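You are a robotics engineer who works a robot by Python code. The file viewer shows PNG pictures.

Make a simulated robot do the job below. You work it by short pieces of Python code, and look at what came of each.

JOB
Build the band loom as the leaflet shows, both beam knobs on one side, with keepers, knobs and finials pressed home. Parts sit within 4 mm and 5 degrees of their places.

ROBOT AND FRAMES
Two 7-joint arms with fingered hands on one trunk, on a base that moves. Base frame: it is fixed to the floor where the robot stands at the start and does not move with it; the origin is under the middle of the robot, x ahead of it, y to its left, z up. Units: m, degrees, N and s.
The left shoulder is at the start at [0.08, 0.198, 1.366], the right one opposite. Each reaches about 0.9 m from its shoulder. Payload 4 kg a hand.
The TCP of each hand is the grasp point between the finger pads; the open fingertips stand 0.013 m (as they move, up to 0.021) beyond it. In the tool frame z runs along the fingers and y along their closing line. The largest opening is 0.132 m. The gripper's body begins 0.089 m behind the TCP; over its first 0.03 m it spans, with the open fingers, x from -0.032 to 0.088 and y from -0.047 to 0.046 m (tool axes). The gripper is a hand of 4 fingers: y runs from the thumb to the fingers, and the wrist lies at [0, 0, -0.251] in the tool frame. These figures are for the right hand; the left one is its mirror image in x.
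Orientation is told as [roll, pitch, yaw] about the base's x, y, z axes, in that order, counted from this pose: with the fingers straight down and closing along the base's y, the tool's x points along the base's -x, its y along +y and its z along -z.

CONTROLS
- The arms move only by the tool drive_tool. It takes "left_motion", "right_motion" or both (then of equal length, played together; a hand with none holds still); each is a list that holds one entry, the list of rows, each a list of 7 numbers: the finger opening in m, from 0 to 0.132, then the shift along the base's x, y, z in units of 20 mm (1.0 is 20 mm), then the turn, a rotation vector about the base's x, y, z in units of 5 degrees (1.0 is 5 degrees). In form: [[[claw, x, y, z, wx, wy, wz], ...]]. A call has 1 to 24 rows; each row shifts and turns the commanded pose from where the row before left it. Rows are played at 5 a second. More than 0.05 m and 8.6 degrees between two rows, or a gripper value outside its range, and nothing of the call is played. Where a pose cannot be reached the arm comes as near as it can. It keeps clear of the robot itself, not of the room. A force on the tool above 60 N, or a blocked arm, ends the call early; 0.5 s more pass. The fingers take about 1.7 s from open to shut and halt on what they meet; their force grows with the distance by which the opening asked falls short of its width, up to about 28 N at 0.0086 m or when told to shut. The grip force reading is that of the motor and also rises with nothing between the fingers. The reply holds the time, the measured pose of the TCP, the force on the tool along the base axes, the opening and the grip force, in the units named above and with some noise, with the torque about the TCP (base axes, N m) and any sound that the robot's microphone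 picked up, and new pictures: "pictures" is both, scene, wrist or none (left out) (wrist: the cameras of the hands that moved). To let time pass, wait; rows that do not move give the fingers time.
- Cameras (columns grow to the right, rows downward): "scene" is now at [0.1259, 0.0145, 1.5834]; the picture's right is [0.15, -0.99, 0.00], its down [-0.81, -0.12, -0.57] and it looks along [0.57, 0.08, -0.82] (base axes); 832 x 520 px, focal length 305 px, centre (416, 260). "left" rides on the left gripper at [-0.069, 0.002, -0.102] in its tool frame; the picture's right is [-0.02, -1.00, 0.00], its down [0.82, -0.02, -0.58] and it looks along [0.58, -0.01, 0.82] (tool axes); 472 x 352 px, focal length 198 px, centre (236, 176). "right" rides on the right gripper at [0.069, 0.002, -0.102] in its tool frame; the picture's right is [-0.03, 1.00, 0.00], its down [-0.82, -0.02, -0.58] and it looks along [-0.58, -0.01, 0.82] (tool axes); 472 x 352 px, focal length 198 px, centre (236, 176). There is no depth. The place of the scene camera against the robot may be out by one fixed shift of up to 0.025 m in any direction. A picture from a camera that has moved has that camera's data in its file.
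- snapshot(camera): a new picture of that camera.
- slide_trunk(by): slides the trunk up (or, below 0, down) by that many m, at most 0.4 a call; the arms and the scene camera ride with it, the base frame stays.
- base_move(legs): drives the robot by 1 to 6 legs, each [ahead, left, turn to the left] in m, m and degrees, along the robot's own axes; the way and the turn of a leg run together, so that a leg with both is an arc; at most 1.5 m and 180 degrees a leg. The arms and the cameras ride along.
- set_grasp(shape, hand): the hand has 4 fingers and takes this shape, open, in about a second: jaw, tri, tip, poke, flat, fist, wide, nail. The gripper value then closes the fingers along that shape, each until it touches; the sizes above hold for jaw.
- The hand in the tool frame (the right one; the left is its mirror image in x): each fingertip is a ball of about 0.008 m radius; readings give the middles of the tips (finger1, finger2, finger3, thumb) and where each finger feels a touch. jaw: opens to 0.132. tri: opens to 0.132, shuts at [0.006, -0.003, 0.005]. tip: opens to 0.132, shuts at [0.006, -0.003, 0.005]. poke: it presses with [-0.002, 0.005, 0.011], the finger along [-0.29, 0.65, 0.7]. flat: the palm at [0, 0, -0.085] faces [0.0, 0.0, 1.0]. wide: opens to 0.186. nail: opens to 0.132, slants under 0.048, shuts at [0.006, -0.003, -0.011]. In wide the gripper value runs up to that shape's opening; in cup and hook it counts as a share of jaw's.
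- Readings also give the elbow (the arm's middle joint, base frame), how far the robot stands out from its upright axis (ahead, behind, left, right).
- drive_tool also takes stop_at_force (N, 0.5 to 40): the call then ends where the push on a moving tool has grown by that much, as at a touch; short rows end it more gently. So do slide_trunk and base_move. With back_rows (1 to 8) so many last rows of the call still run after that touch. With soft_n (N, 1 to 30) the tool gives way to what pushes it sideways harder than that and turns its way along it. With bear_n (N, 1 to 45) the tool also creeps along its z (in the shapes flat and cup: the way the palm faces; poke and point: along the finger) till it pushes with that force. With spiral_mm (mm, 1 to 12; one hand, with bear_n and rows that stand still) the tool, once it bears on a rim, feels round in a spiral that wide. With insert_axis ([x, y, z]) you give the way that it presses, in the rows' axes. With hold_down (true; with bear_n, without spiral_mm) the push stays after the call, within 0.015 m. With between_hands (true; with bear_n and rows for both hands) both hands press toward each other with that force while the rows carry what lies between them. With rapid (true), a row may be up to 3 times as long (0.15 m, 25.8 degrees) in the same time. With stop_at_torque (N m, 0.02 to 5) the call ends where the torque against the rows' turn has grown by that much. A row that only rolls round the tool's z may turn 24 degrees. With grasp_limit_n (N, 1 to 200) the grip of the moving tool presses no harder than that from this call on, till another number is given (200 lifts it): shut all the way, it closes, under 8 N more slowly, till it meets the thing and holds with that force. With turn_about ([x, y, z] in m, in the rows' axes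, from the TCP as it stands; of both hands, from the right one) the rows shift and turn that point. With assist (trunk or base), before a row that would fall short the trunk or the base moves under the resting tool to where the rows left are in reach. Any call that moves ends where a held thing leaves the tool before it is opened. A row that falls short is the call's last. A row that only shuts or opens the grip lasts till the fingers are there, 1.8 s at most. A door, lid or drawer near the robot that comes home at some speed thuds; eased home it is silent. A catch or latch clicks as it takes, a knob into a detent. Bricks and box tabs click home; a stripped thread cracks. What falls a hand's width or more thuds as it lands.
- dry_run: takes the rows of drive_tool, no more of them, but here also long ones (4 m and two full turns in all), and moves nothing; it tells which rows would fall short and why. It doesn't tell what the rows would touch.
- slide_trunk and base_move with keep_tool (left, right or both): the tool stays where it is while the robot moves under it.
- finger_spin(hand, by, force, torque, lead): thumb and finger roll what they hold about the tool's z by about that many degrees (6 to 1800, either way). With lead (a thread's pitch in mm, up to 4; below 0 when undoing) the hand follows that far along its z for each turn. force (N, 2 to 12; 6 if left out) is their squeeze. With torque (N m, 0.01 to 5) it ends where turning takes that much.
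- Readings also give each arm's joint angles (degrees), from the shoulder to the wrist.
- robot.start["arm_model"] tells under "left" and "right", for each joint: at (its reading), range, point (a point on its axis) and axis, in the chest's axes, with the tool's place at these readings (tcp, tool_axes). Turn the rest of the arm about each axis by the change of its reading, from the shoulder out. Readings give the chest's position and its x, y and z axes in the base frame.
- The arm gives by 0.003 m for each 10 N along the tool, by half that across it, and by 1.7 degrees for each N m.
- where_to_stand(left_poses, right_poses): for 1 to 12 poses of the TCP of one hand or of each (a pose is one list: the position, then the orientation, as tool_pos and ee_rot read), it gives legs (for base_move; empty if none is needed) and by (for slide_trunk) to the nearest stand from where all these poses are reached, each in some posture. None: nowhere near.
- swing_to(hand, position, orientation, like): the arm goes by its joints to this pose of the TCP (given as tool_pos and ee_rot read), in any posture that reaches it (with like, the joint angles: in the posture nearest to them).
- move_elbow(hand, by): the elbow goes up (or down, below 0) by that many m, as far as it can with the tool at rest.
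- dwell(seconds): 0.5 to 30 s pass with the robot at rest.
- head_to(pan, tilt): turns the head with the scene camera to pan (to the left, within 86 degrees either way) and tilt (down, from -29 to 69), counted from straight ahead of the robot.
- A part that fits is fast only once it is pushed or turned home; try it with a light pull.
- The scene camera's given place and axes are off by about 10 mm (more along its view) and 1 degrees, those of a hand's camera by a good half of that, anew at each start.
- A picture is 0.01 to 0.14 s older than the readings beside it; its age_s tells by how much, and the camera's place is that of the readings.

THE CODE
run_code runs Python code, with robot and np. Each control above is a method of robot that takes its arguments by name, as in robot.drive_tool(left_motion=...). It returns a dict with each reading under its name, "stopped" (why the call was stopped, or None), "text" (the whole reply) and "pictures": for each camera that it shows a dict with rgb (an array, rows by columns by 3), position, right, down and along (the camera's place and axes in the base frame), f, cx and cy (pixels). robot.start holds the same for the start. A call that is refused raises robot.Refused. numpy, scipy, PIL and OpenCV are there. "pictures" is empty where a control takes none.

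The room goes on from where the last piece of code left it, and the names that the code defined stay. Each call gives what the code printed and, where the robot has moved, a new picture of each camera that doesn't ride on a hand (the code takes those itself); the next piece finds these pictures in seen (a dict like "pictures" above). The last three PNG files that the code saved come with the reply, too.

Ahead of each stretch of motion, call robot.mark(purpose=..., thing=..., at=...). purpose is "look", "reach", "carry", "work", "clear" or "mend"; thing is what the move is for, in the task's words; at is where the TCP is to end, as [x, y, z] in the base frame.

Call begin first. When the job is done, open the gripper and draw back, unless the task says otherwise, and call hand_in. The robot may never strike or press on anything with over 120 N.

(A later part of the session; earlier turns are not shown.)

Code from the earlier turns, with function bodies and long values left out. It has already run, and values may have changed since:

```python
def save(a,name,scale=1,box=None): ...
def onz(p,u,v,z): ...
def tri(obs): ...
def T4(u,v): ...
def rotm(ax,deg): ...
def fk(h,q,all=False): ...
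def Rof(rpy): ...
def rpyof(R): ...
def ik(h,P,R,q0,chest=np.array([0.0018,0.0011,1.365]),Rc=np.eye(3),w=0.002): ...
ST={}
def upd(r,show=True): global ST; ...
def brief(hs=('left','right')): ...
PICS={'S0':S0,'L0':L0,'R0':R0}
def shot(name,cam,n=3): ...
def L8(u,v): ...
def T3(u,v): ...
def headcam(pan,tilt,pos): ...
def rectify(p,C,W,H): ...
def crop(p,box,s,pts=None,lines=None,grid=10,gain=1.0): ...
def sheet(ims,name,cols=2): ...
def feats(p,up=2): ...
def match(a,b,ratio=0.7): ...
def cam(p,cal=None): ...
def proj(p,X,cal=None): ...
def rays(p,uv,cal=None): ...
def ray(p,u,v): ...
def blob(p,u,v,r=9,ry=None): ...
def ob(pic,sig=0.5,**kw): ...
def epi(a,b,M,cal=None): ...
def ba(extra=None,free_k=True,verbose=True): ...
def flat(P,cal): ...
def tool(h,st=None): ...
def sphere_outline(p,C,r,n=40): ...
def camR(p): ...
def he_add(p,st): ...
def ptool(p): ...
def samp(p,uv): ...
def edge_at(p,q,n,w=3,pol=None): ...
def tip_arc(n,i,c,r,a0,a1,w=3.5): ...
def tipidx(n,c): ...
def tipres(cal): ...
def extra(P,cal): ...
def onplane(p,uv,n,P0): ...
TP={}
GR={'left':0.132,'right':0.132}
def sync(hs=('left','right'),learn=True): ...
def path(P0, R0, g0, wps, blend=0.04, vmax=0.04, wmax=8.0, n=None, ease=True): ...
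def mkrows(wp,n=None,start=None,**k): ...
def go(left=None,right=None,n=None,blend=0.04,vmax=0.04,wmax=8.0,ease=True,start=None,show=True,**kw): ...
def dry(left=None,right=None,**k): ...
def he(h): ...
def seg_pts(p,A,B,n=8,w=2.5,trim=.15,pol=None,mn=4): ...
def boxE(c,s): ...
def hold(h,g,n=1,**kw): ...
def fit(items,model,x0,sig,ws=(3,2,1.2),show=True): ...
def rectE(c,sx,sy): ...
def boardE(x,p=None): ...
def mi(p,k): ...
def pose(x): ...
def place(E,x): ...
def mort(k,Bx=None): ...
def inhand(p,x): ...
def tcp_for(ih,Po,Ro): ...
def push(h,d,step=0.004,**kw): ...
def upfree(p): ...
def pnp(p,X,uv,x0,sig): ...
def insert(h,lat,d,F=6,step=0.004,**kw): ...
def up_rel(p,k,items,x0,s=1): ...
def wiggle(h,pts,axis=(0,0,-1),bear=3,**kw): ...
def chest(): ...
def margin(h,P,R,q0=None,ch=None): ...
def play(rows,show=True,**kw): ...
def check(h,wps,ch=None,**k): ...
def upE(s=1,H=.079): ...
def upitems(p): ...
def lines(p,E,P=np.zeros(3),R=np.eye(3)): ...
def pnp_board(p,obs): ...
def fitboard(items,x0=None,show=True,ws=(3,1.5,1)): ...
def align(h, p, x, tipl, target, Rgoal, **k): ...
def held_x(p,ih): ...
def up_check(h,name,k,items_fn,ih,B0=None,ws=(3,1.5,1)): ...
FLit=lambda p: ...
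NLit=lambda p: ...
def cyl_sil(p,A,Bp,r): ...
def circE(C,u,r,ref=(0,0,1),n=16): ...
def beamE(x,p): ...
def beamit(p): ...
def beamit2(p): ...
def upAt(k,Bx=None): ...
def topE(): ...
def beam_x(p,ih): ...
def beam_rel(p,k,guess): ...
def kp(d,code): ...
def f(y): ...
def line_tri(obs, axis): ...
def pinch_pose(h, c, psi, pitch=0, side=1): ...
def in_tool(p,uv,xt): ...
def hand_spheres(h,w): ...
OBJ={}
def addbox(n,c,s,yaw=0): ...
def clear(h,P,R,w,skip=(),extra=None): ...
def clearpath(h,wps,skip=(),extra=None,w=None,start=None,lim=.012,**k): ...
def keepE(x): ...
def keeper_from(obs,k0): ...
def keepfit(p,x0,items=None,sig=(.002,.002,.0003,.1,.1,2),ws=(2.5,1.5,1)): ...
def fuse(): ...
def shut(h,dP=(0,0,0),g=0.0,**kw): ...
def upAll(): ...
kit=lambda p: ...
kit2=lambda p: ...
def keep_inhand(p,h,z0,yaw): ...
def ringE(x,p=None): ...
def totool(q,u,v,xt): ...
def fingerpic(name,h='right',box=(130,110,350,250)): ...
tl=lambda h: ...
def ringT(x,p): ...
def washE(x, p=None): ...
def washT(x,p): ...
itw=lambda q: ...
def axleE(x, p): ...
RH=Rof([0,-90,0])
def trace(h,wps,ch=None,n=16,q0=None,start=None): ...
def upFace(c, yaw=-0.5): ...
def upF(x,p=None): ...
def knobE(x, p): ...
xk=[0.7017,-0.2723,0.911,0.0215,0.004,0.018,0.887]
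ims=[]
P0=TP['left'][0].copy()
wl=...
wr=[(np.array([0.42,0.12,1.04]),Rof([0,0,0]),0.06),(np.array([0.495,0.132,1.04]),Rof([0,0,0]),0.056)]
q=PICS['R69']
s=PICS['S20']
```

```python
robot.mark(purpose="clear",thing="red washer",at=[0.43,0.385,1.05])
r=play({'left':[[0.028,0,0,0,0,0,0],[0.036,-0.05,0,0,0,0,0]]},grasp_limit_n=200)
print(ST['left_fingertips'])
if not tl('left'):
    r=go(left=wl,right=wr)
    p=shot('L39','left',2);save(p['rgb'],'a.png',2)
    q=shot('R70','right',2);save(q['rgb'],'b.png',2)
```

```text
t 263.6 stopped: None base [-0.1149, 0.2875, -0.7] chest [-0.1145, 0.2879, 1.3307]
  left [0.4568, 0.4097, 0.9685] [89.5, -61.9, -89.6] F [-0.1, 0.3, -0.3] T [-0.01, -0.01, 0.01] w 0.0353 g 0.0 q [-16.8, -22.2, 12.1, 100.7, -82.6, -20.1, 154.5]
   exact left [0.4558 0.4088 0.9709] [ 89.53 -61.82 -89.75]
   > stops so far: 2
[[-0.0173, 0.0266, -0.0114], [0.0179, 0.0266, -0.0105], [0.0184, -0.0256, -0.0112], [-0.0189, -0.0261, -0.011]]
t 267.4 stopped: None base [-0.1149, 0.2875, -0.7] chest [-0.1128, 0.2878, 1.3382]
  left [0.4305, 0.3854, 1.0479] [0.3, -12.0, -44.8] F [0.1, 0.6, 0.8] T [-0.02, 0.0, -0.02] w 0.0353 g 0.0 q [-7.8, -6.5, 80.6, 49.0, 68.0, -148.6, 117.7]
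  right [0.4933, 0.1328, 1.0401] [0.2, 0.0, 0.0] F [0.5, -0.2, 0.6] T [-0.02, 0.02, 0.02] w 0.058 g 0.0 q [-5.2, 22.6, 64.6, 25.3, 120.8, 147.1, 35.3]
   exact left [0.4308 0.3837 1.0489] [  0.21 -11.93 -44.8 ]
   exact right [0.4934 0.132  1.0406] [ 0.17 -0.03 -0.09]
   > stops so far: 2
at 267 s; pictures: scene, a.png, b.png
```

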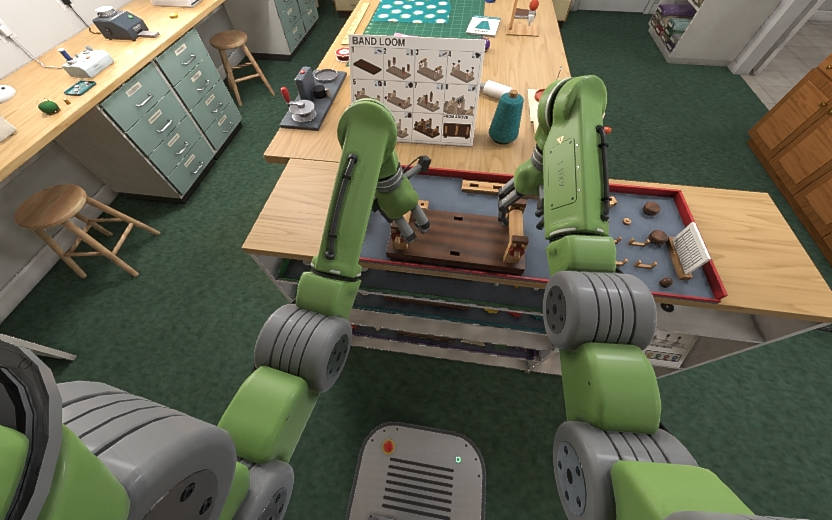

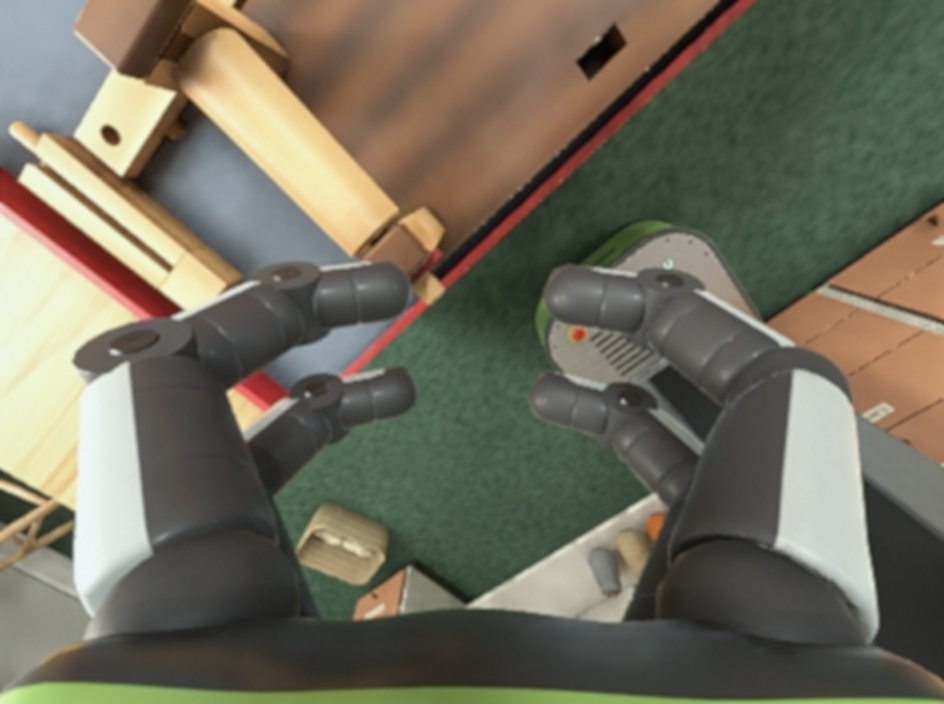

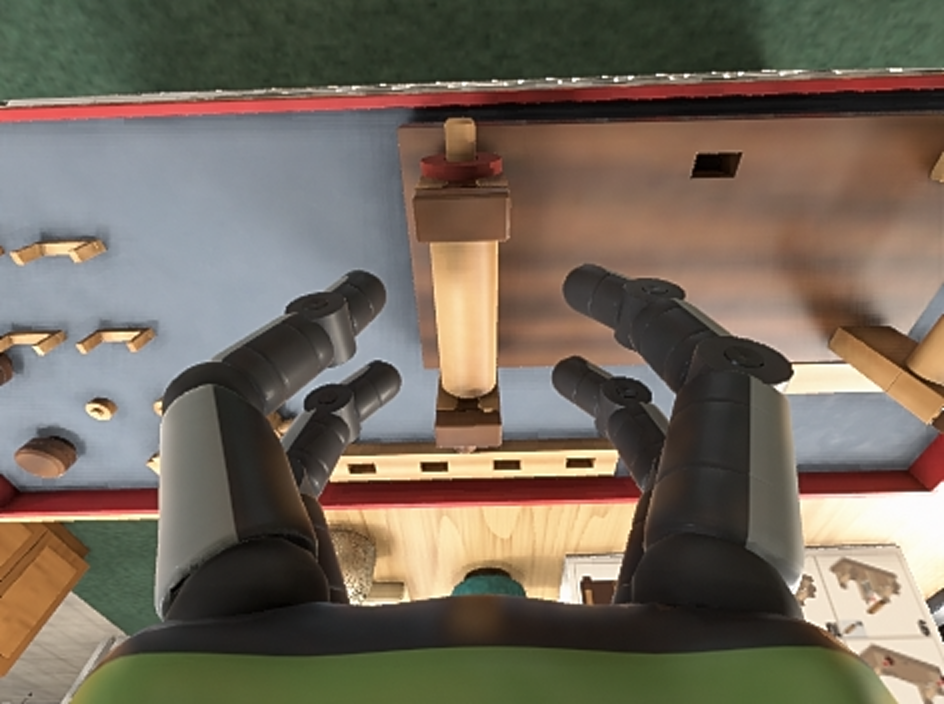

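```python
def drive_to(x,y,th=None,**kw):
    bx,by,bt=ST['robot x, y, heading'];t=np.radians(bt);d=np.array([x-bx,y-by]);turn=0 if th is None else th-bt
    t+=np.radians(turn)/2
    leg=[float(d[0]*np.cos(t)+d[1]*np.sin(t)),float(-d[0]*np.sin(t)+d[1]*np.cos(t)),float(turn)]
    r=robot.base_move(legs=[leg],**kw);upd(r);sync(learn=False);return r
def grasp(shape,h):
    r=robot.set_grasp(shape=shape,hand=h);upd(r,False);GR[h]=ST[h+'_gripper_width'];sync(learn=False)
robot.mark(purpose="reach",thing="knobs",at=[0.70,-0.272,0.907])
grasp('jaw','left')
r=drive_to(0.08,-0.12,0.0)
q=shot('R71','right',3);p=shot('L40','left',3)
save(q['rgb'],'a.png',2);save(p['rgb'],'b.png',2)
```

```text
t 271.2 stopped: None base [0.0778, -0.1206, 0.3] chest [0.0812, -0.118, 1.3376]
  left [0.6234, -0.0133, 1.0483] [0.3, -12.0, -44.0] F [0.3, 0.2, -0.4] T [0.01, 0.01, -0.01] w 0.1316 g 0.1 q [-7.8, -6.6, 80.6, 49.1, 68.0, -148.5, 117.8]
  right [0.6905, -0.2656, 1.0412] [0.1, -0.2, 0.6] F [-0.5, -0.2, 0.2] T [-0.01, 0.01, 0.0] w 0.058 g 0.0 q [-5.2, 22.5, 64.7, 25.3, 120.7, 147.1, 35.2]
at 271 s; pictures: scene, a.png, b.png
```

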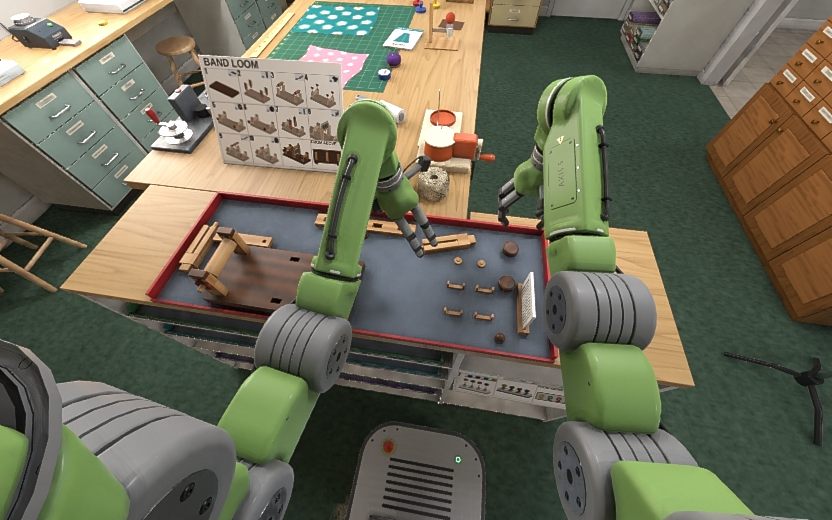

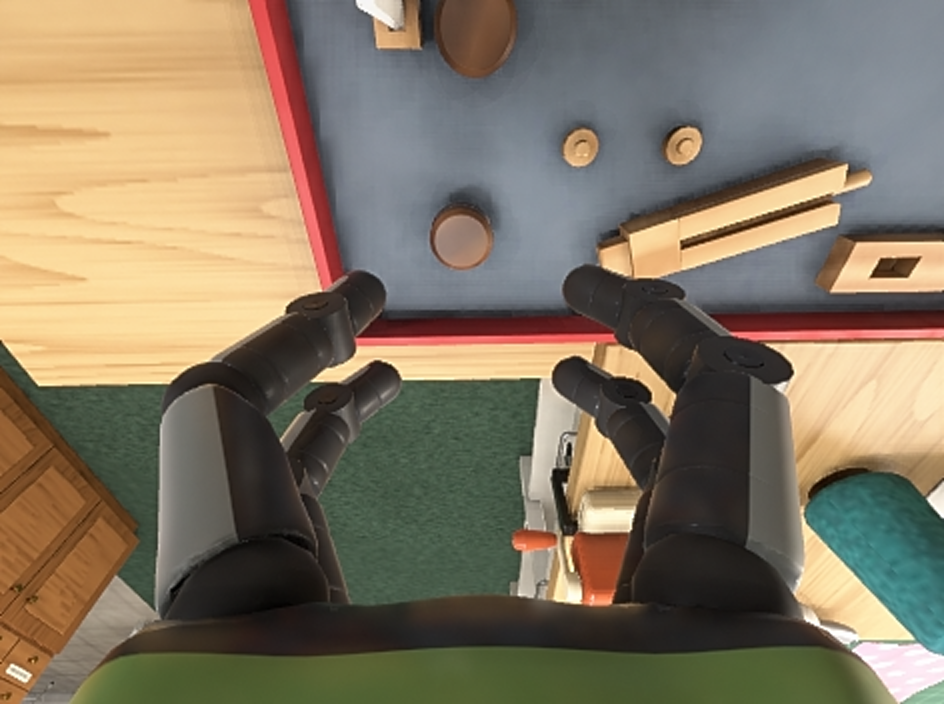

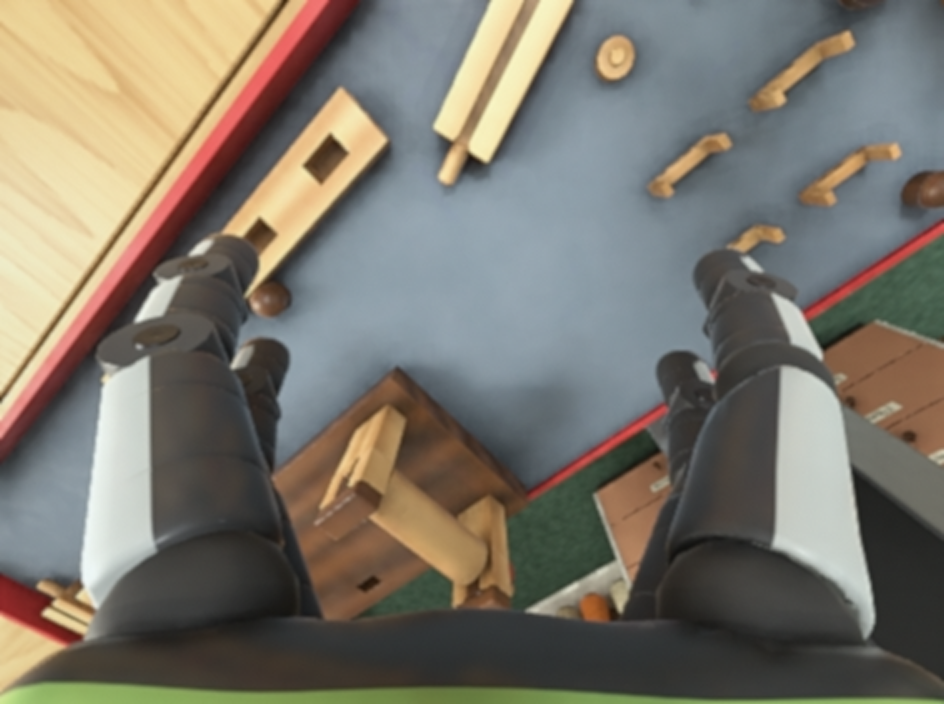

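```python
def knobE(x,p):
    # x,y, ztop, r, top bevel height, top r, z of the band's lower edge
    C=np.array([x[0],x[1],0]);Z=lambda z:C+[0,0,z];o=cam(p)[0];ref=np.array([o[0]-x[0],o[1]-x[1],0])
    return circE(Z(x[2]),[0,0,1],x[5],ref=ref)+circE(Z(x[2]-x[4]),[0,0,1],x[3],ref=ref)+circE(Z(x[6]),[0,0,1],x[3],ref=ref)+cyl_sil(p,Z(x[6]),Z(x[2]-x[4]),x[3])
q=PICS['R71'];r26,r29=PICS['R26'],PICS['R29']
it=[(q,16+i,.1,.9) for i in range(3,14)]+[(r26,i,.1,.9) for i in(0,1,15,7,8,9)]+[(r26,48,0,1),(r26,49,0,1),(r26,16,.1,.9),(r26,17,.1,.9),(r26,31,.1,.9)]+[(r29,i,.1,.9) for i in(0,1,15,7,8,9)]+[(r29,48,0,1),(r29,49,0,1)]
xk,d=fit(it,knobE,[0.7025,-0.272,0.910,0.02,0.003,0.017,0.897],[.003,.003,.003,.002,.001,.002,1e-4],ws=(2.5,1.5,1.2))
ims=[]
for k in('R26','R71','R35','R29'):
    q=PICS[k];u,v=proj(q,[[0.7017,-0.2723,0.9]])[0];hw=int(198*0.036/np.linalg.norm(cam(q)[0]-[0.7,-0.27,0.9]))
    ims.append(crop(q,(u-hw,v-hw,u+hw,v+hw),350/hw,gain=1.6,lines=lines(q,knobE(xk,q))))
sheet(ims,'a.png')
q=PICS['R71']
it=[(q,16+i,.1,.9) for i in range(0,16)]
xk2,d=fit(it,knobE,[0.5967,-0.2625]+list(xk[2:]),[.003,.003]+[1e-5]*5,ws=(3,1.5,1.2))
crop(q,(170,0,280,60),10,gain=1.5,lines=lines(q,knobE(xk2,q))).save('b.png')
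print('stand corner',onz(q,210,24,0.9015),onz(q,188,24,0.9015),'heddle top corner',onz(q,201,14,0.905))
```

```text
fit [ 0.6977 -0.2718  0.9117  0.0198  0.0026  0.017   0.897 ] 
 sd [0.0003 0.0001 0.0002 0.0001 0.0003 0.0002 0.0001] 
 res [(19, 0.34), (20, 0.01), (21, 0.07), (22, 0.12), (23, 0.04), (24, 0.06), (25, -0.05), (26, -0.05), (27, 0.05), (28, 0.38), (29, 0.46), (0, -0.1), (1, 0.0), (15, -0.33), (7, 0.01), (8, 0.03), (9, 0.17), (48, -0.26), (49, -0.06), (16, -0.09), (17, 0.0), (31, 0.05), (0, 0.18), (1, 0.17), (15, -0.07), (7, 0.01), (8, -0.23), (9, -0.1), (48, -0.18), (49, 0.22)]
fit [ 0.5949 -0.2621  0.9117  0.0198  0.0026  0.017   0.897 ] 
 sd [0.0001 0.0001 0.     0.     0.     0.     0.    ] 
 res [(16, 0.05), (17, 0.05), (18, 0.17), (19, -0.71), (20, -0.27), (21, 0.42), (27, -0.44), (28, 0.06), (29, 0.06), (30, -0.19), (31, -0.07)]
stand corner [ 0.6019 -0.29    0.9015] [ 0.6016 -0.312   0.9015] heddle top corner [ 0.5943 -0.2976  0.905 ]
at 271 s; pictures: a.png, b.png
```

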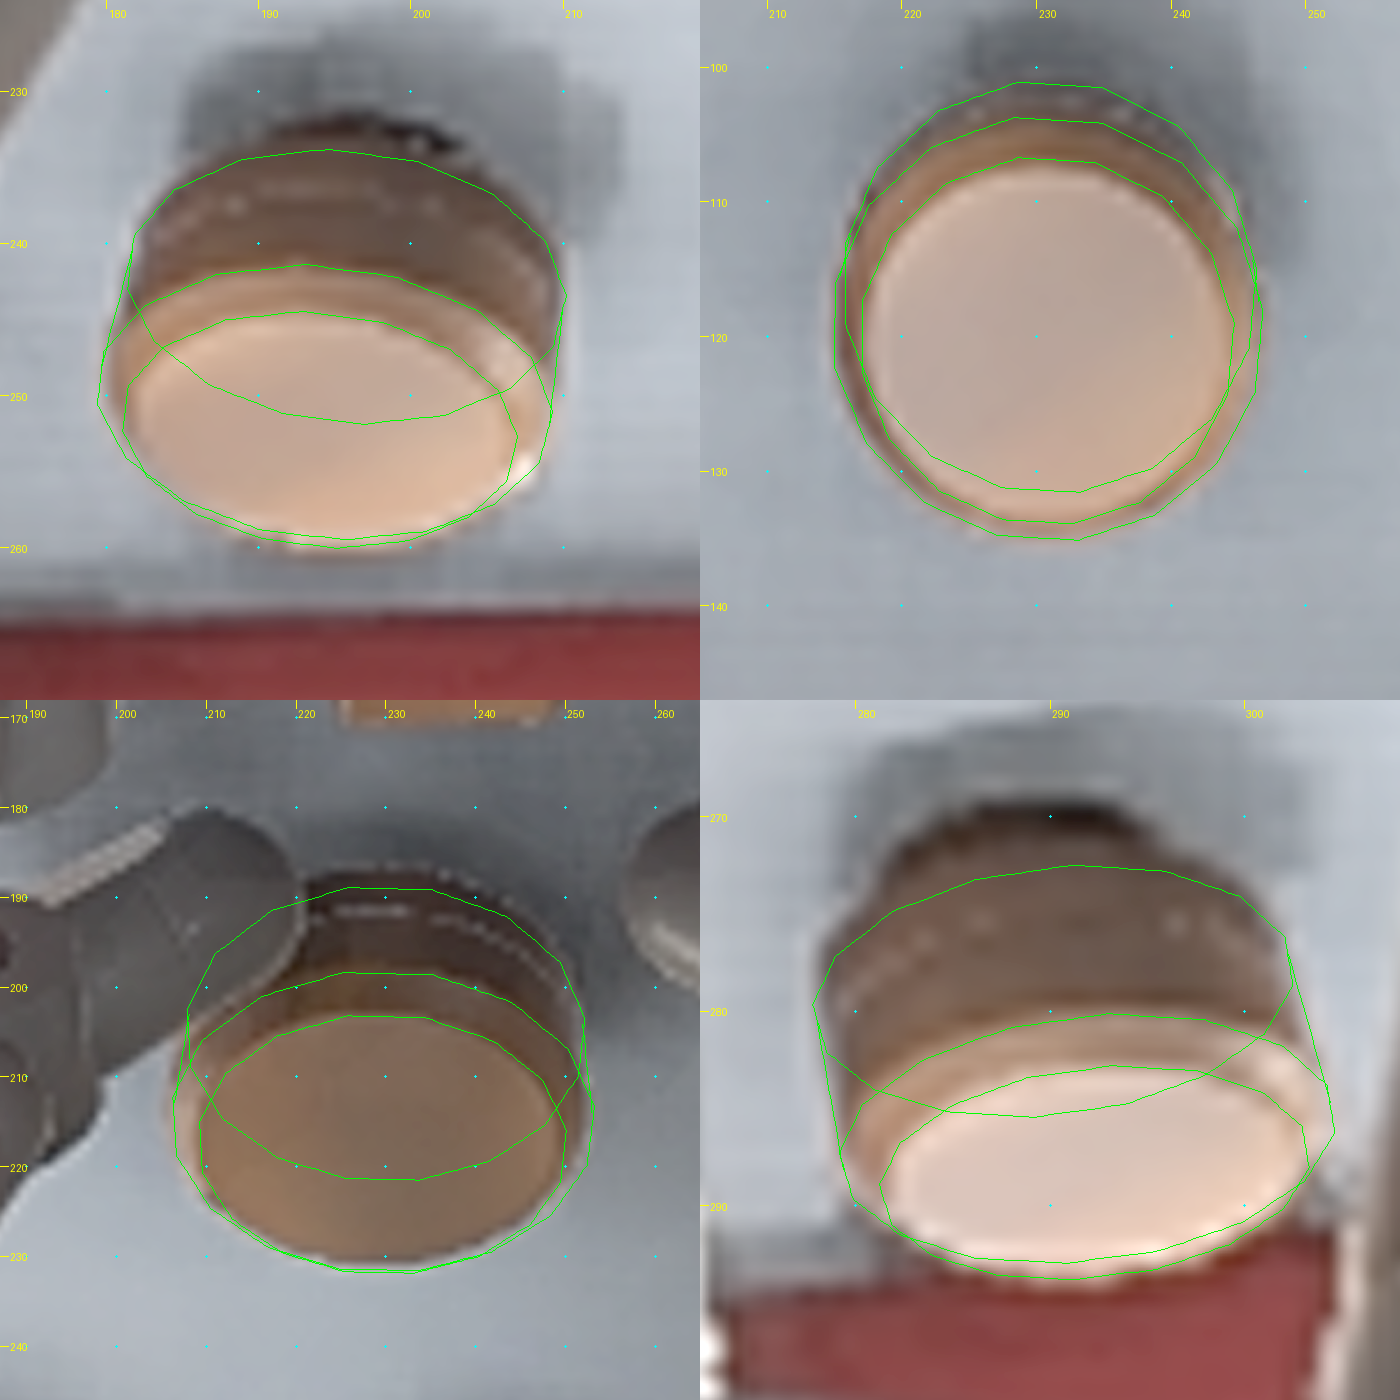

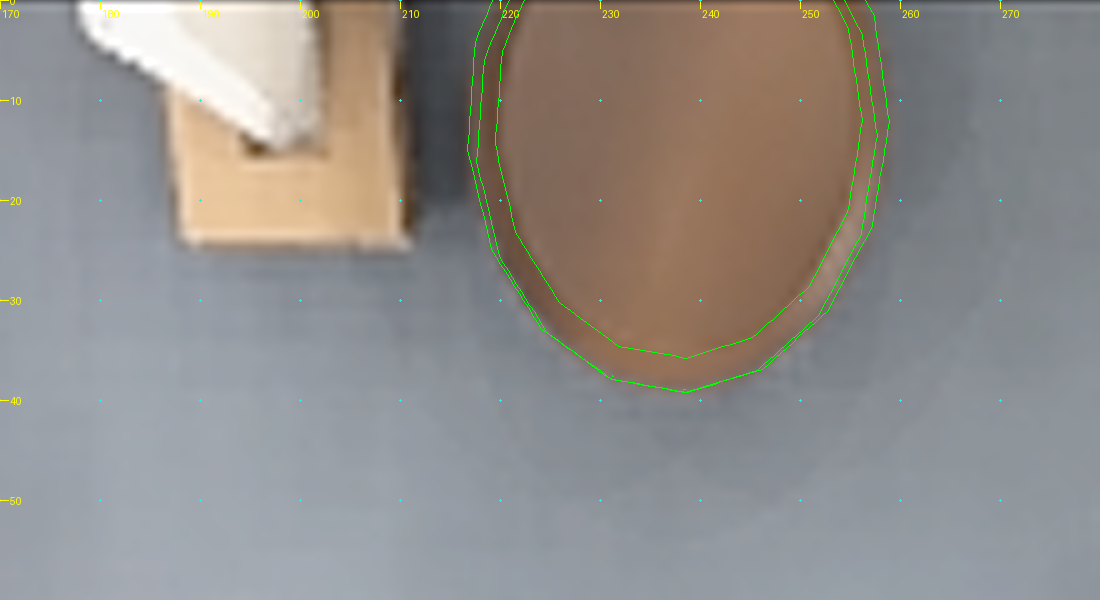

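```python
fuse()
OBJ['knob1']=(np.array([0.698,-0.272,0.899]),np.array([0.014,0.014,0.012]),np.eye(3))
Pk=np.array([0.6978,-0.2718,0.907]);R0=Rof([0,0,0])
wr=[(Pk+[0,0,0.05],R0,0.043),(Pk,R0,0.043)]
clearpath('right',wr);dry(right=wr)
robot.mark(purpose="reach",thing="knob",at=[float(v) for v in Pk])
r=go(right=wr,n=7)
q=shot('R72','right',2)
it=[(q,16+i%16,.1,.9) for i in(-2,-1,0,1,2,6,7,8,9,10)]+[(q,i,.1,.9) for i in(0,1,15)]
x,d=fit(it,knobE,xk,[.003,.003,.0005]+[1e-5]*4,ws=(3,1.5,1.2));print(x[:3]-ptool(q)[0])
crop(q,(160,110,320,230),7,gain=1.5,lines=lines(q,knobE(x,q))).save('a.png')
```

```text
clearance right {'floor': 7.0, 'knob1': 7.8}
5 rows; every row is in reach
right fingertips at the last pose, as now bent (base frame): [[0.68, -0.238, 0.902], [0.716, -0.239, 0.902], [0.716, -0.312, 0.902], [0.68, -0.312, 0.902]]
t 273.0 stopped: None base [0.0779, -0.1208, 0.3] chest [0.0814, -0.1203, 1.3381]
  right [0.6976, -0.2743, 0.9061] [0.2, 0.1, 0.2] F [0.2, -0.3, 0.0] T [0.0, 0.03, 0.05] w 0.0442 g 0.1 q [-4.5, 22.9, 40.4, 37.2, 136.3, 125.2, 50.5]
   exact right [ 0.6984 -0.2727  0.9077] [0.17 0.15 0.21]
   > stops so far: 2
fit [ 0.6999 -0.273   0.9109  0.0198  0.0026  0.017   0.897 ] 
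 sd [0.0002 0.0001 0.0004 0.     0.     0.     0.    ] 
 res [(30, 0.05), (31, 0.27), (16, 0.11), (17, 0.21), (18, 0.3), (22, -0.33), (23, -0.18), (24, 0.28), (25, -0.01), (26, -0.11), (0, -0.28), (1, -0.68), (15, -0.49)]
[ 0.0014 -0.0003  0.0031]
at 273 s; pictures: scene, a.png
```

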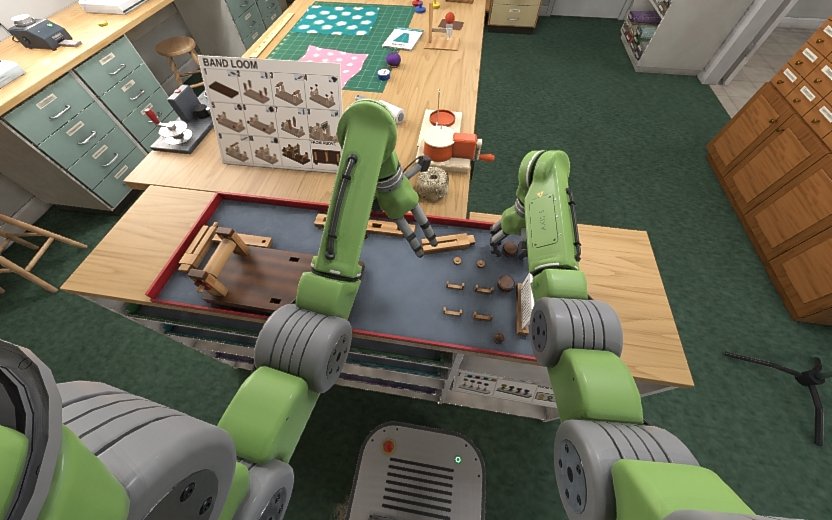

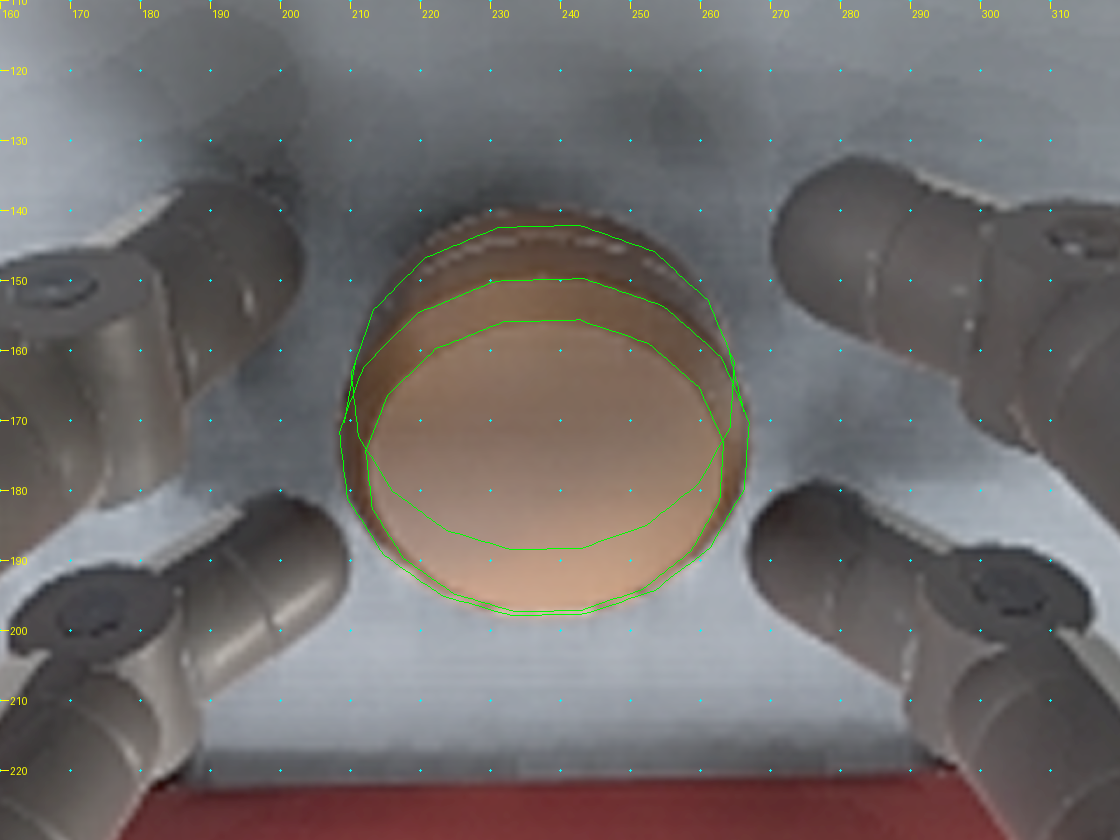

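```python
r=shut('right',(0.0007,-0.0002,0),grasp_limit_n=22)
print(ST['right_fingertips'])
q=shot('R73','right',2)
fuse()
OBJ['knob2']=(np.array([0.5953,-0.2621,0.899]),np.array([0.014,0.014,0.012]),np.eye(3));OBJ['hstand']=(np.array([0.541,-0.3015,0.894]),np.array([0.062,0.012,0.0075]),np.eye(3));OBJ['heddle']=(np.array([0.541,-0.302,0.928]),np.array([0.055,0.0035,0.039]),np.eye(3))
addbox('cradle',[0.572,-0.205,0.9],[0.008,0.046,0.026])
OBJ.pop('knob1')
Pk2=np.array([0.5955,-0.2621,0.907]);R2=Rof([0,0,-90])
wr=[(np.array([0.698,-0.28,0.97]),R0,None),(np.array([0.69,-0.40,1.04]),Rof([0,-10,-8]),None),(np.array([0.675,-0.50,1.06]),Rof([0,-20,-15]),None)]
wl=[(np.array([0.61,-0.12,1.04]),Rof([0,-5,-70]),0.09),(Pk2+[0,0.012,0.11],R2,0.05),(Pk2+[0,0.002,0.075],R2,0.043),(Pk2+[0,0.001,0.035],R2,0.043)]
clearpath('left',wl+[(Pk2,R2,0.043)]);dry(left=wl,right=wr);check('left',wl+[(Pk2,R2,0.043)])
rows=mkrows({'left':wl,'right':wr},14)
Pl=TP['left'][0]+np.cumsum(np.array(rows['left'])[:,1:4]*.02,0);Pr=TP['right'][0]+np.cumsum(np.array(rows['right'])[:,1:4]*.02,0)
print(np.c_[Pl,Pr,np.linalg.norm((Pl-Pr)[:,:2],axis=1)].round(3))
crop(q,(160,110,320,230),7,gain=1.5).save('a.png')
```

```text
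t 274.5 stopped: None base [0.0779, -0.1208, 0.3] chest [0.0816, -0.1202, 1.3381]
  right [0.6987, -0.273, 0.9054] [0.2, 0.1, 0.2] F [-0.5, -0.7, -0.2] T [-0.03, 0.01, 0.01] w 0.0235 g 22.4 q [-4.4, 23.1, 40.2, 37.1, 136.4, 125.0, 50.6]
   exact right [ 0.701  -0.2721  0.9053] [0.23 0.1  0.2 ]
   > right_touch: [[0.015, 0.013, 0.0025], [-0.0143, 0.0107, 0.002], [-0.0155, -0.011, 0.0025], [0.0153, -0.0146, 0.0032]]
   > stops so far: 2
[[0.0179, 0.0169, 0.0034], [-0.0177, 0.0135, 0.0031], [-0.0181, -0.0138, 0.0018], [0.0191, -0.0177, 0.0037]]
clearance left {'floor': 7.0, 'heddle': 6.1, 'hstand': 1.4, 'knob2': 7.8, 'cradle': 8.0}
10 rows; every row is in reach
left fingertips at the last pose, as now bent (base frame): [[0.669, -0.279, 0.937], [0.669, -0.243, 0.937], [0.521, -0.243, 0.937], [0.521, -0.28, 0.936]]
right fingertips at the last pose, as now bent (base frame): [[0.663, -0.481, 1.053], [0.694, -0.495, 1.065], [0.687, -0.52, 1.066], [0.652, -0.514, 1.051]]
check left 11 rows, worst error 0.0 wrist margin 10 end q [ -38.   29.   30.   41.   44. -125.   82.]
[[ 0.623 -0.026  1.047  0.699 -0.274  0.919  0.259]
 [ 0.62  -0.047  1.046  0.699 -0.277  0.942  0.243]
 [ 0.617 -0.069  1.044  0.698 -0.286  0.964  0.232]
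 [ 0.614 -0.09   1.042  0.697 -0.299  0.98   0.226]
 [ 0.612 -0.111  1.04   0.695 -0.318  0.992  0.224]
 [ 0.608 -0.135  1.037  0.694 -0.339  1.005  0.222]
 [ 0.605 -0.161  1.033  0.693 -0.36   1.017  0.217]
 [ 0.602 -0.187  1.028  0.691 -0.381  1.028  0.213]
 [ 0.6   -0.214  1.023  0.689 -0.403  1.038  0.209]
 [ 0.597 -0.236  1.017  0.686 -0.425  1.045  0.21 ]
 [ 0.596 -0.255  1.001  0.683 -0.449  1.05   0.213]
 [ 0.596 -0.26   0.974  0.679 -0.472  1.054  0.228]
 [ 0.596 -0.261  0.951  0.676 -0.492  1.058  0.245]
 [ 0.596 -0.261  0.942  0.675 -0.5    1.06   0.252]]
at 274 s; pictures: scene, a.png
```

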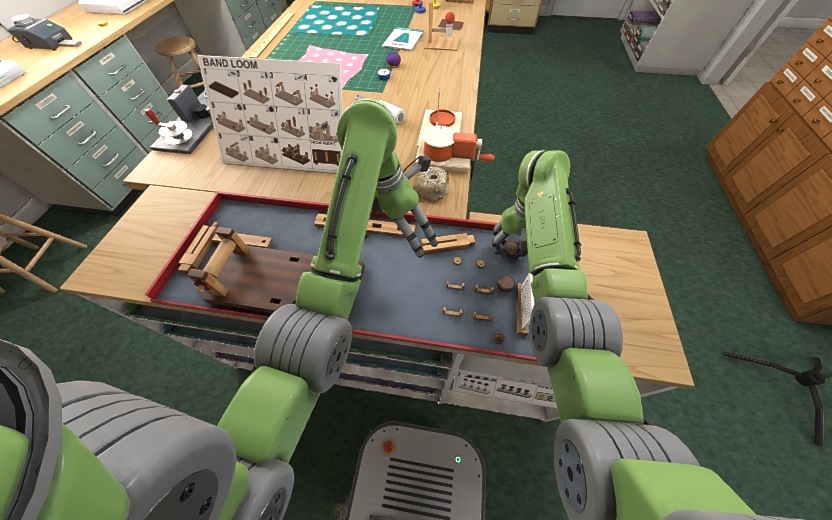

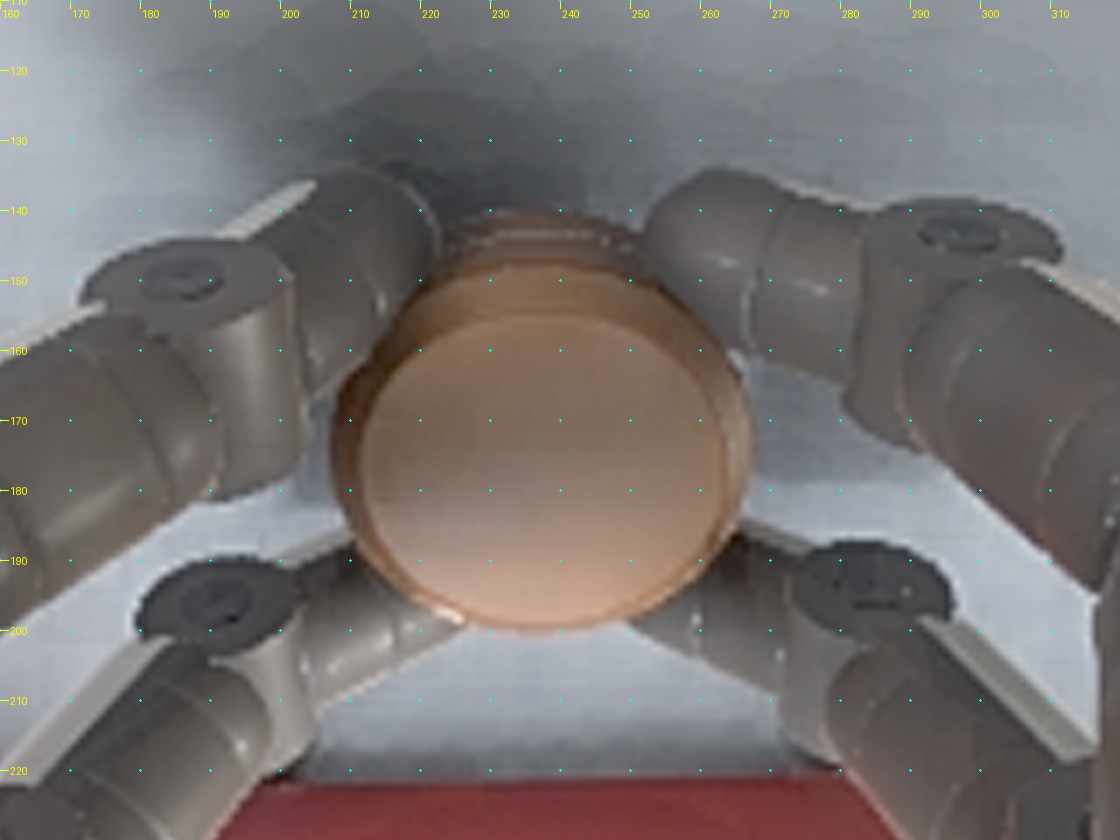

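```python
robot.mark(purpose="reach",thing="knob",at=[float(v) for v in Pk2])
r=go(left=wl,right=wr,n=15)
print(ST['left_fingertips'])
p=shot('L41','left',3)
it=[(p,16+i%16,.1,.9) for i in range(3,14)]+[(p,i%16,.1,.9) for i in range(-3,4)]
x,d=fit(it,knobE,[0.5953,-0.2621]+list(xk[2:]),[.003,.003,.0005]+[1e-5]*4,ws=(3,1.5,1.2));print(x[:3]-ptool(p)[0])
crop(p,(130,40,350,230),5,gain=1.3,lines=lines(p,knobE(x,p))+lines(p,boxE(OBJ['hstand'][0],2*OBJ['hstand'][1]))).save('a.png');xk2=x
```

```text
t 278.7 stopped: None base [0.0779, -0.1208, 0.3] chest [0.0819, -0.1221, 1.3431]
  left [0.5943, -0.2604, 0.9437] [0.1, 0.0, -89.9] F [-0.1, -0.5, 0.6] T [-0.01, 0.0, -0.02] w 0.0437 g 0.0 q [-38.0, 25.6, 43.4, 33.5, 45.9, -128.1, 83.6]
  right [0.6732, -0.5017, 1.0611] [-0.4, -20.0, -15.4] F [0.2, 0.2, 0.6] T [0.0, -0.01, -0.01] w 0.0222 g 21.8 q [20.5, 6.1, 63.3, 56.2, 132.0, 133.6, 36.3]
   exact left [ 0.5944 -0.2608  0.9432] [  0.02  -0.16 -89.99]
   exact right [ 0.674  -0.5009  1.061 ] [ -0.29 -19.91 -15.24]
   > right_touch: [[0.015, 0.0125, 0.0018], [-0.0151, 0.0081, 0.0023], [-0.015, -0.0102, 0.0021], [0.0169, -0.0138, 0.0022]]
   > stops so far: 2
[[-0.0187, 0.0289, 0.0058], [0.0177, 0.0298, 0.0057], [0.0178, -0.0292, 0.0053], [-0.0186, -0.0297, 0.0056]]
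fit [ 0.5949 -0.2627  0.9086  0.0198  0.0026  0.017   0.897 ] 
 sd [0.0001 0.0003 0.0005 0.     0.     0.     0.    ] 
 res [(19, 0.14), (20, -0.19), (21, -0.02), (22, -0.12), (23, -0.61), (24, -0.48), (25, 0.26), (26, 0.11), (27, -0.04), (28, 0.17), (29, 0.12), (13, -0.38), (15, -0.69), (0, -0.45), (1, 0.19), (2, 0.22)]
[ 0.0004 -0.0019 -0.0346]
at 279 s; pictures: scene, a.png
```

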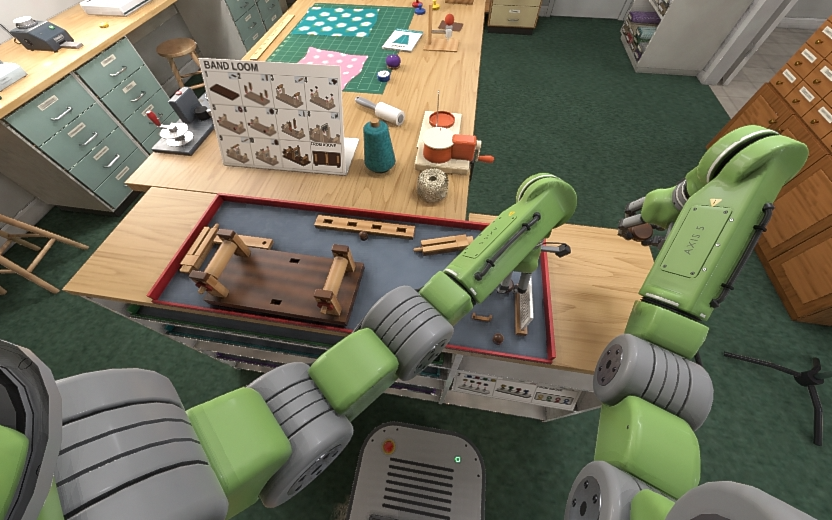

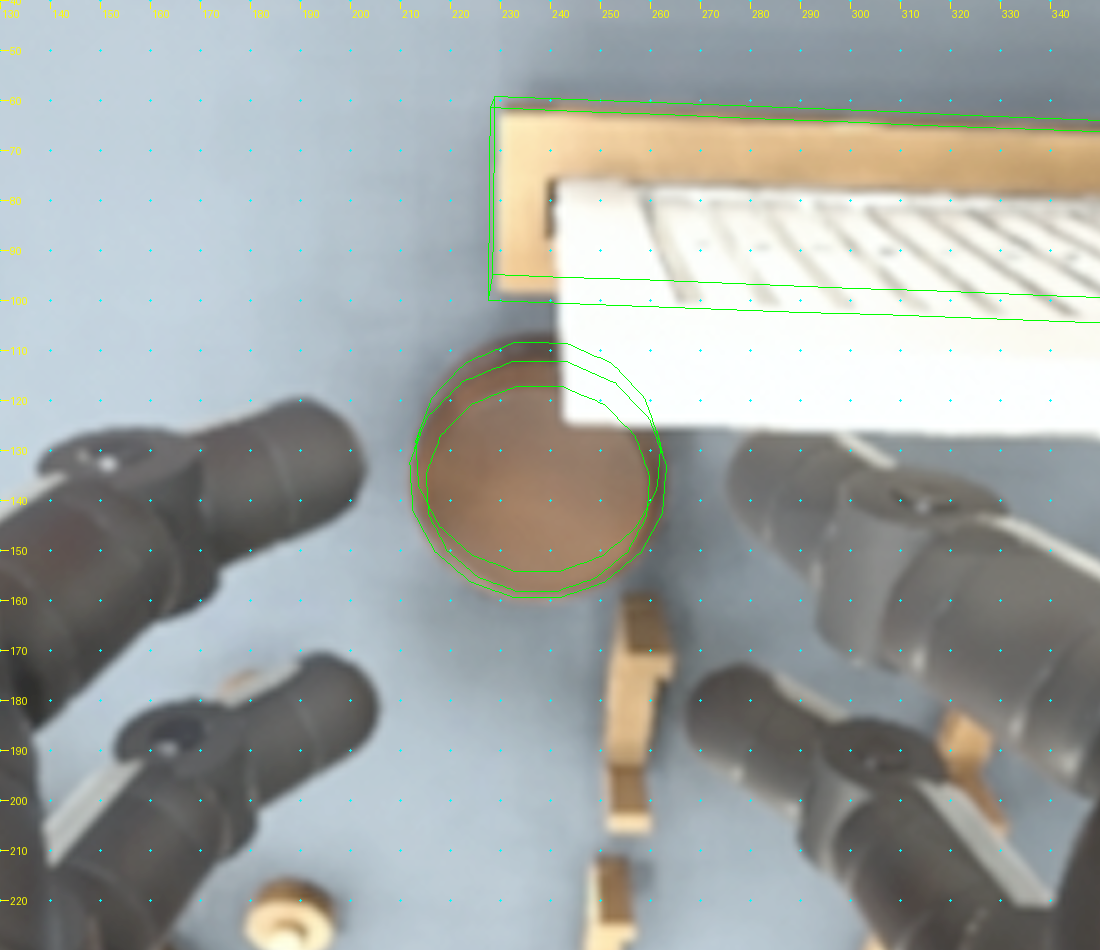

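```python
r=play({'left':[[0.043,0.02,-0.03,-0.7,0,0,0],[0.043,0,0,-0.6,0,0,0],[0.043,0,0,-0.35,0,0,0],[0.043,0,0,-0.2,0,0,0]]})
if not tl('left') and abs(ST['left_force'][2])<3:
    r=shut('left',(0,-0.0005,0),grasp_limit_n=22)
    print(ST['left_fingertips'])
p=shot('L42','left',2);crop(p,(130,40,350,230),5,gain=1.3).save('a.png')
```

```text
t 280.0 stopped: None base [0.0779, -0.1208, 0.3] chest [0.0831, -0.1215, 1.3371]
  left [0.5954, -0.2617, 0.905] [0.0, 0.0, -89.9] F [-0.3, -0.3, 0.0] T [-0.04, -0.03, 0.04] w 0.0437 g 0.1 q [-38.0, 26.6, 37.6, 34.6, 42.3, -122.3, 80.1]
   exact left [ 0.5956 -0.2617  0.906 ] [ -0.05  -0.03 -89.99]
   > right_touch: [[0.0146, 0.0126, 0.0023], [-0.0155, 0.0081, 0.0027], [-0.0154, -0.0095, 0.0019], [0.0157, -0.014, 0.0028]]
   > stops so far: 2
t 281.6 stopped: None base [0.0779, -0.1208, 0.3] chest [0.083, -0.1215, 1.3371]
  left [0.5948, -0.2608, 0.9054] [0.0, 0.0, -89.9] F [0.4, 0.7, 0.1] T [-0.01, -0.03, -0.01] w 0.0198 g 16.3 q [-38.0, 26.8, 37.5, 34.5, 42.2, -122.3, 80.1]
   exact left [ 0.5952 -0.263   0.9058] [ -0.16  -0.15 -90.01]
   > left_touch: [[-0.0146, 0.0165, 0.0041], [0.0145, 0.01, 0.0018], [0.0135, -0.0078, 0.0029], [-0.0154, -0.0122, 0.0033]]
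   > right_touch: [[0.0146, 0.013, 0.0015], [-0.0151, 0.0081, 0.0027], [-0.0148, -0.0105, 0.002], [0.0156, -0.0143, 0.0016]]
   > stops so far: 2
[[-0.0186, 0.0212, 0.0048], [0.0178, 0.0126, 0.0017], [0.0178, -0.0094, 0.0029], [-0.0185, -0.0156, 0.0053]]
at 282 s; pictures: scene, a.png
```

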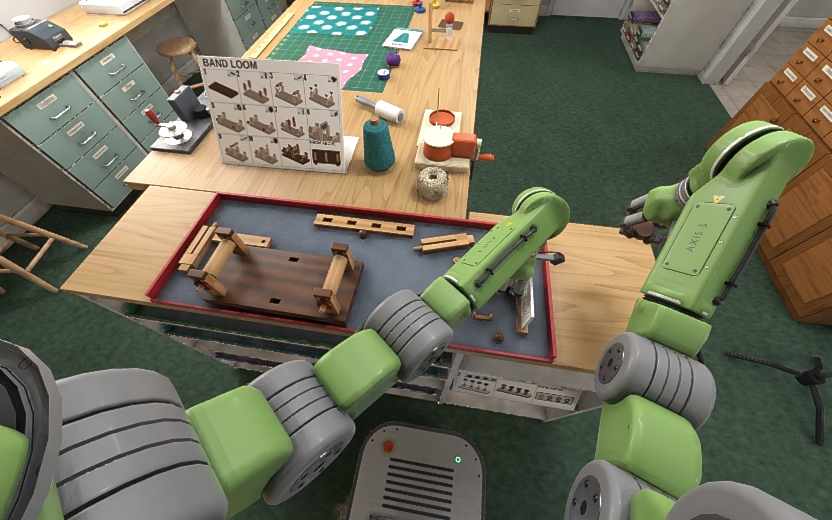

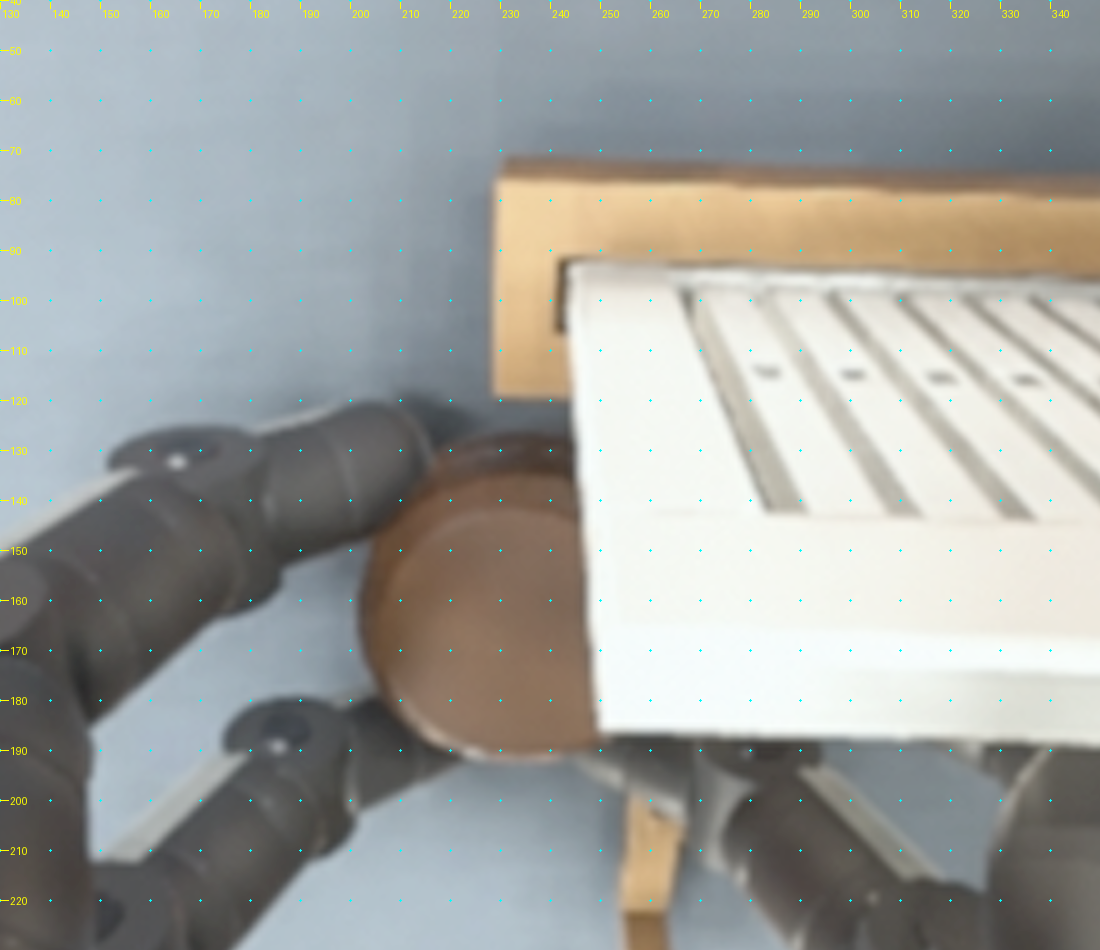

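```python
fuse()
bx,by,bt=ST['robot x, y, heading'];tgt=np.array([-0.108,0.27]);sh=np.r_[bx-tgt[0],by-tgt[1],0];print(sh)
for a in(-60,-30,0,30,60):
    Rq=rotm([1,0,0],a)@RH
    wps=[(np.array([0.47,0.10,1.12])+sh,Rq,None),(np.array([0.403,0.129,1.09])+sh,Rq,None),(np.array([0.403,0.129,0.969])+sh,Rq,None),(np.array([0.435,0.129,0.969])+sh,Rq,None)]
    print(a,end=' ');check('right',wps);dry(right=wps)
```

```text
[ 0.1859 -0.3908  0.    ]
-60 check right 20 rows, worst error 0.0 wrist margin 6 end q [-15. -21.  -1. 111.  82.  18. 119.]
20 rows; right hand would fall short: row 9, 10, 11, 12, 13, 14, 15 (row 9: the arm would meet the other arm; short by 0.01 m and 5.0 degrees; another posture of the arm reaches the last pose; with assist the robot looks for a place from which the rows are in reach)
right fingertips at the last pose, as now bent (base frame): [[0.623, -0.27, 0.946], [0.623, -0.242, 0.97], [0.623, -0.253, 0.989], [0.624, -0.288, 0.973]]
-30 check right 18 rows, worst error 0.0 wrist margin 5 end q [-15. -20.  -2. 112.  82.  18. 149.]
18 rows; right hand would fall short: row 8, 9, 10, 11, 12, 13 (row 8: the arm would meet the other arm; short by 0.016 m and 6.0 degrees; another posture of the arm reaches the last pose; with assist the robot looks for a place from which the rows are in reach)
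right fingertips at the last pose, as now bent (base frame): [[0.624, -0.258, 0.946], [0.623, -0.245, 0.98], [0.624, -0.264, 0.991], [0.624, -0.287, 0.96]]
0 check right 16 rows, worst error 4.8 wrist margin 1 end q [-15. -15. -12. 118.  90.  18. 171.]
16 rows; right hand would fall short: row 7, 8, 9, 10, 11, 14 (row 7: the arm would meet the other arm; short by 0.009 m and 3.0 degrees; another posture of the arm reaches the last pose; with assist the robot looks for a place from which the rows are in reach)
right fingertips at the last pose, as now bent (base frame): [[0.624, -0.247, 0.952], [0.624, -0.253, 0.988], [0.624, -0.275, 0.988], [0.624, -0.279, 0.95]]
30 check right 17 rows, worst error 17.9 wrist margin 1 end q [-11. -16. -12. 121. 122.  12. 171.]
17 rows; right hand would fall short: row 8, 9, 10, 11, 12, 13, 14, 15 (row 8: joint 4, 5 at its end (1 is at the shoulder); short by 0.021 m and 8.0 degrees; another posture of the arm reaches the last pose; with assist the robot looks for a place from which the rows are in reach)
right fingertips at the last pose, as now bent (base frame): [[0.624, -0.24, 0.962], [0.624, -0.263, 0.99], [0.624, -0.282, 0.979], [0.624, -0.267, 0.944]]
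60 check right 18 rows, worst error 23.1 wrist margin 1 end q [ -7. -16. -12. 119. 157.   4. 171.]
18 rows; right hand would fall short: row 6, 7, 8, 9, 10, 11, 13, 14, 15, 16, 17 (row 6: joint 5 at its end (1 is at the shoulder); short by 0.004 m and 1.0 degrees; another posture of the arm reaches the last pose; with assist the robot looks for a place from which the rows are in reach)
right fingertips at the last pose, as now bent (base frame): [[0.624, -0.239, 0.974], [0.624, -0.273, 0.987], [0.624, -0.284, 0.968], [0.624, -0.253, 0.945]]
at 282 s; pictures: scene
```

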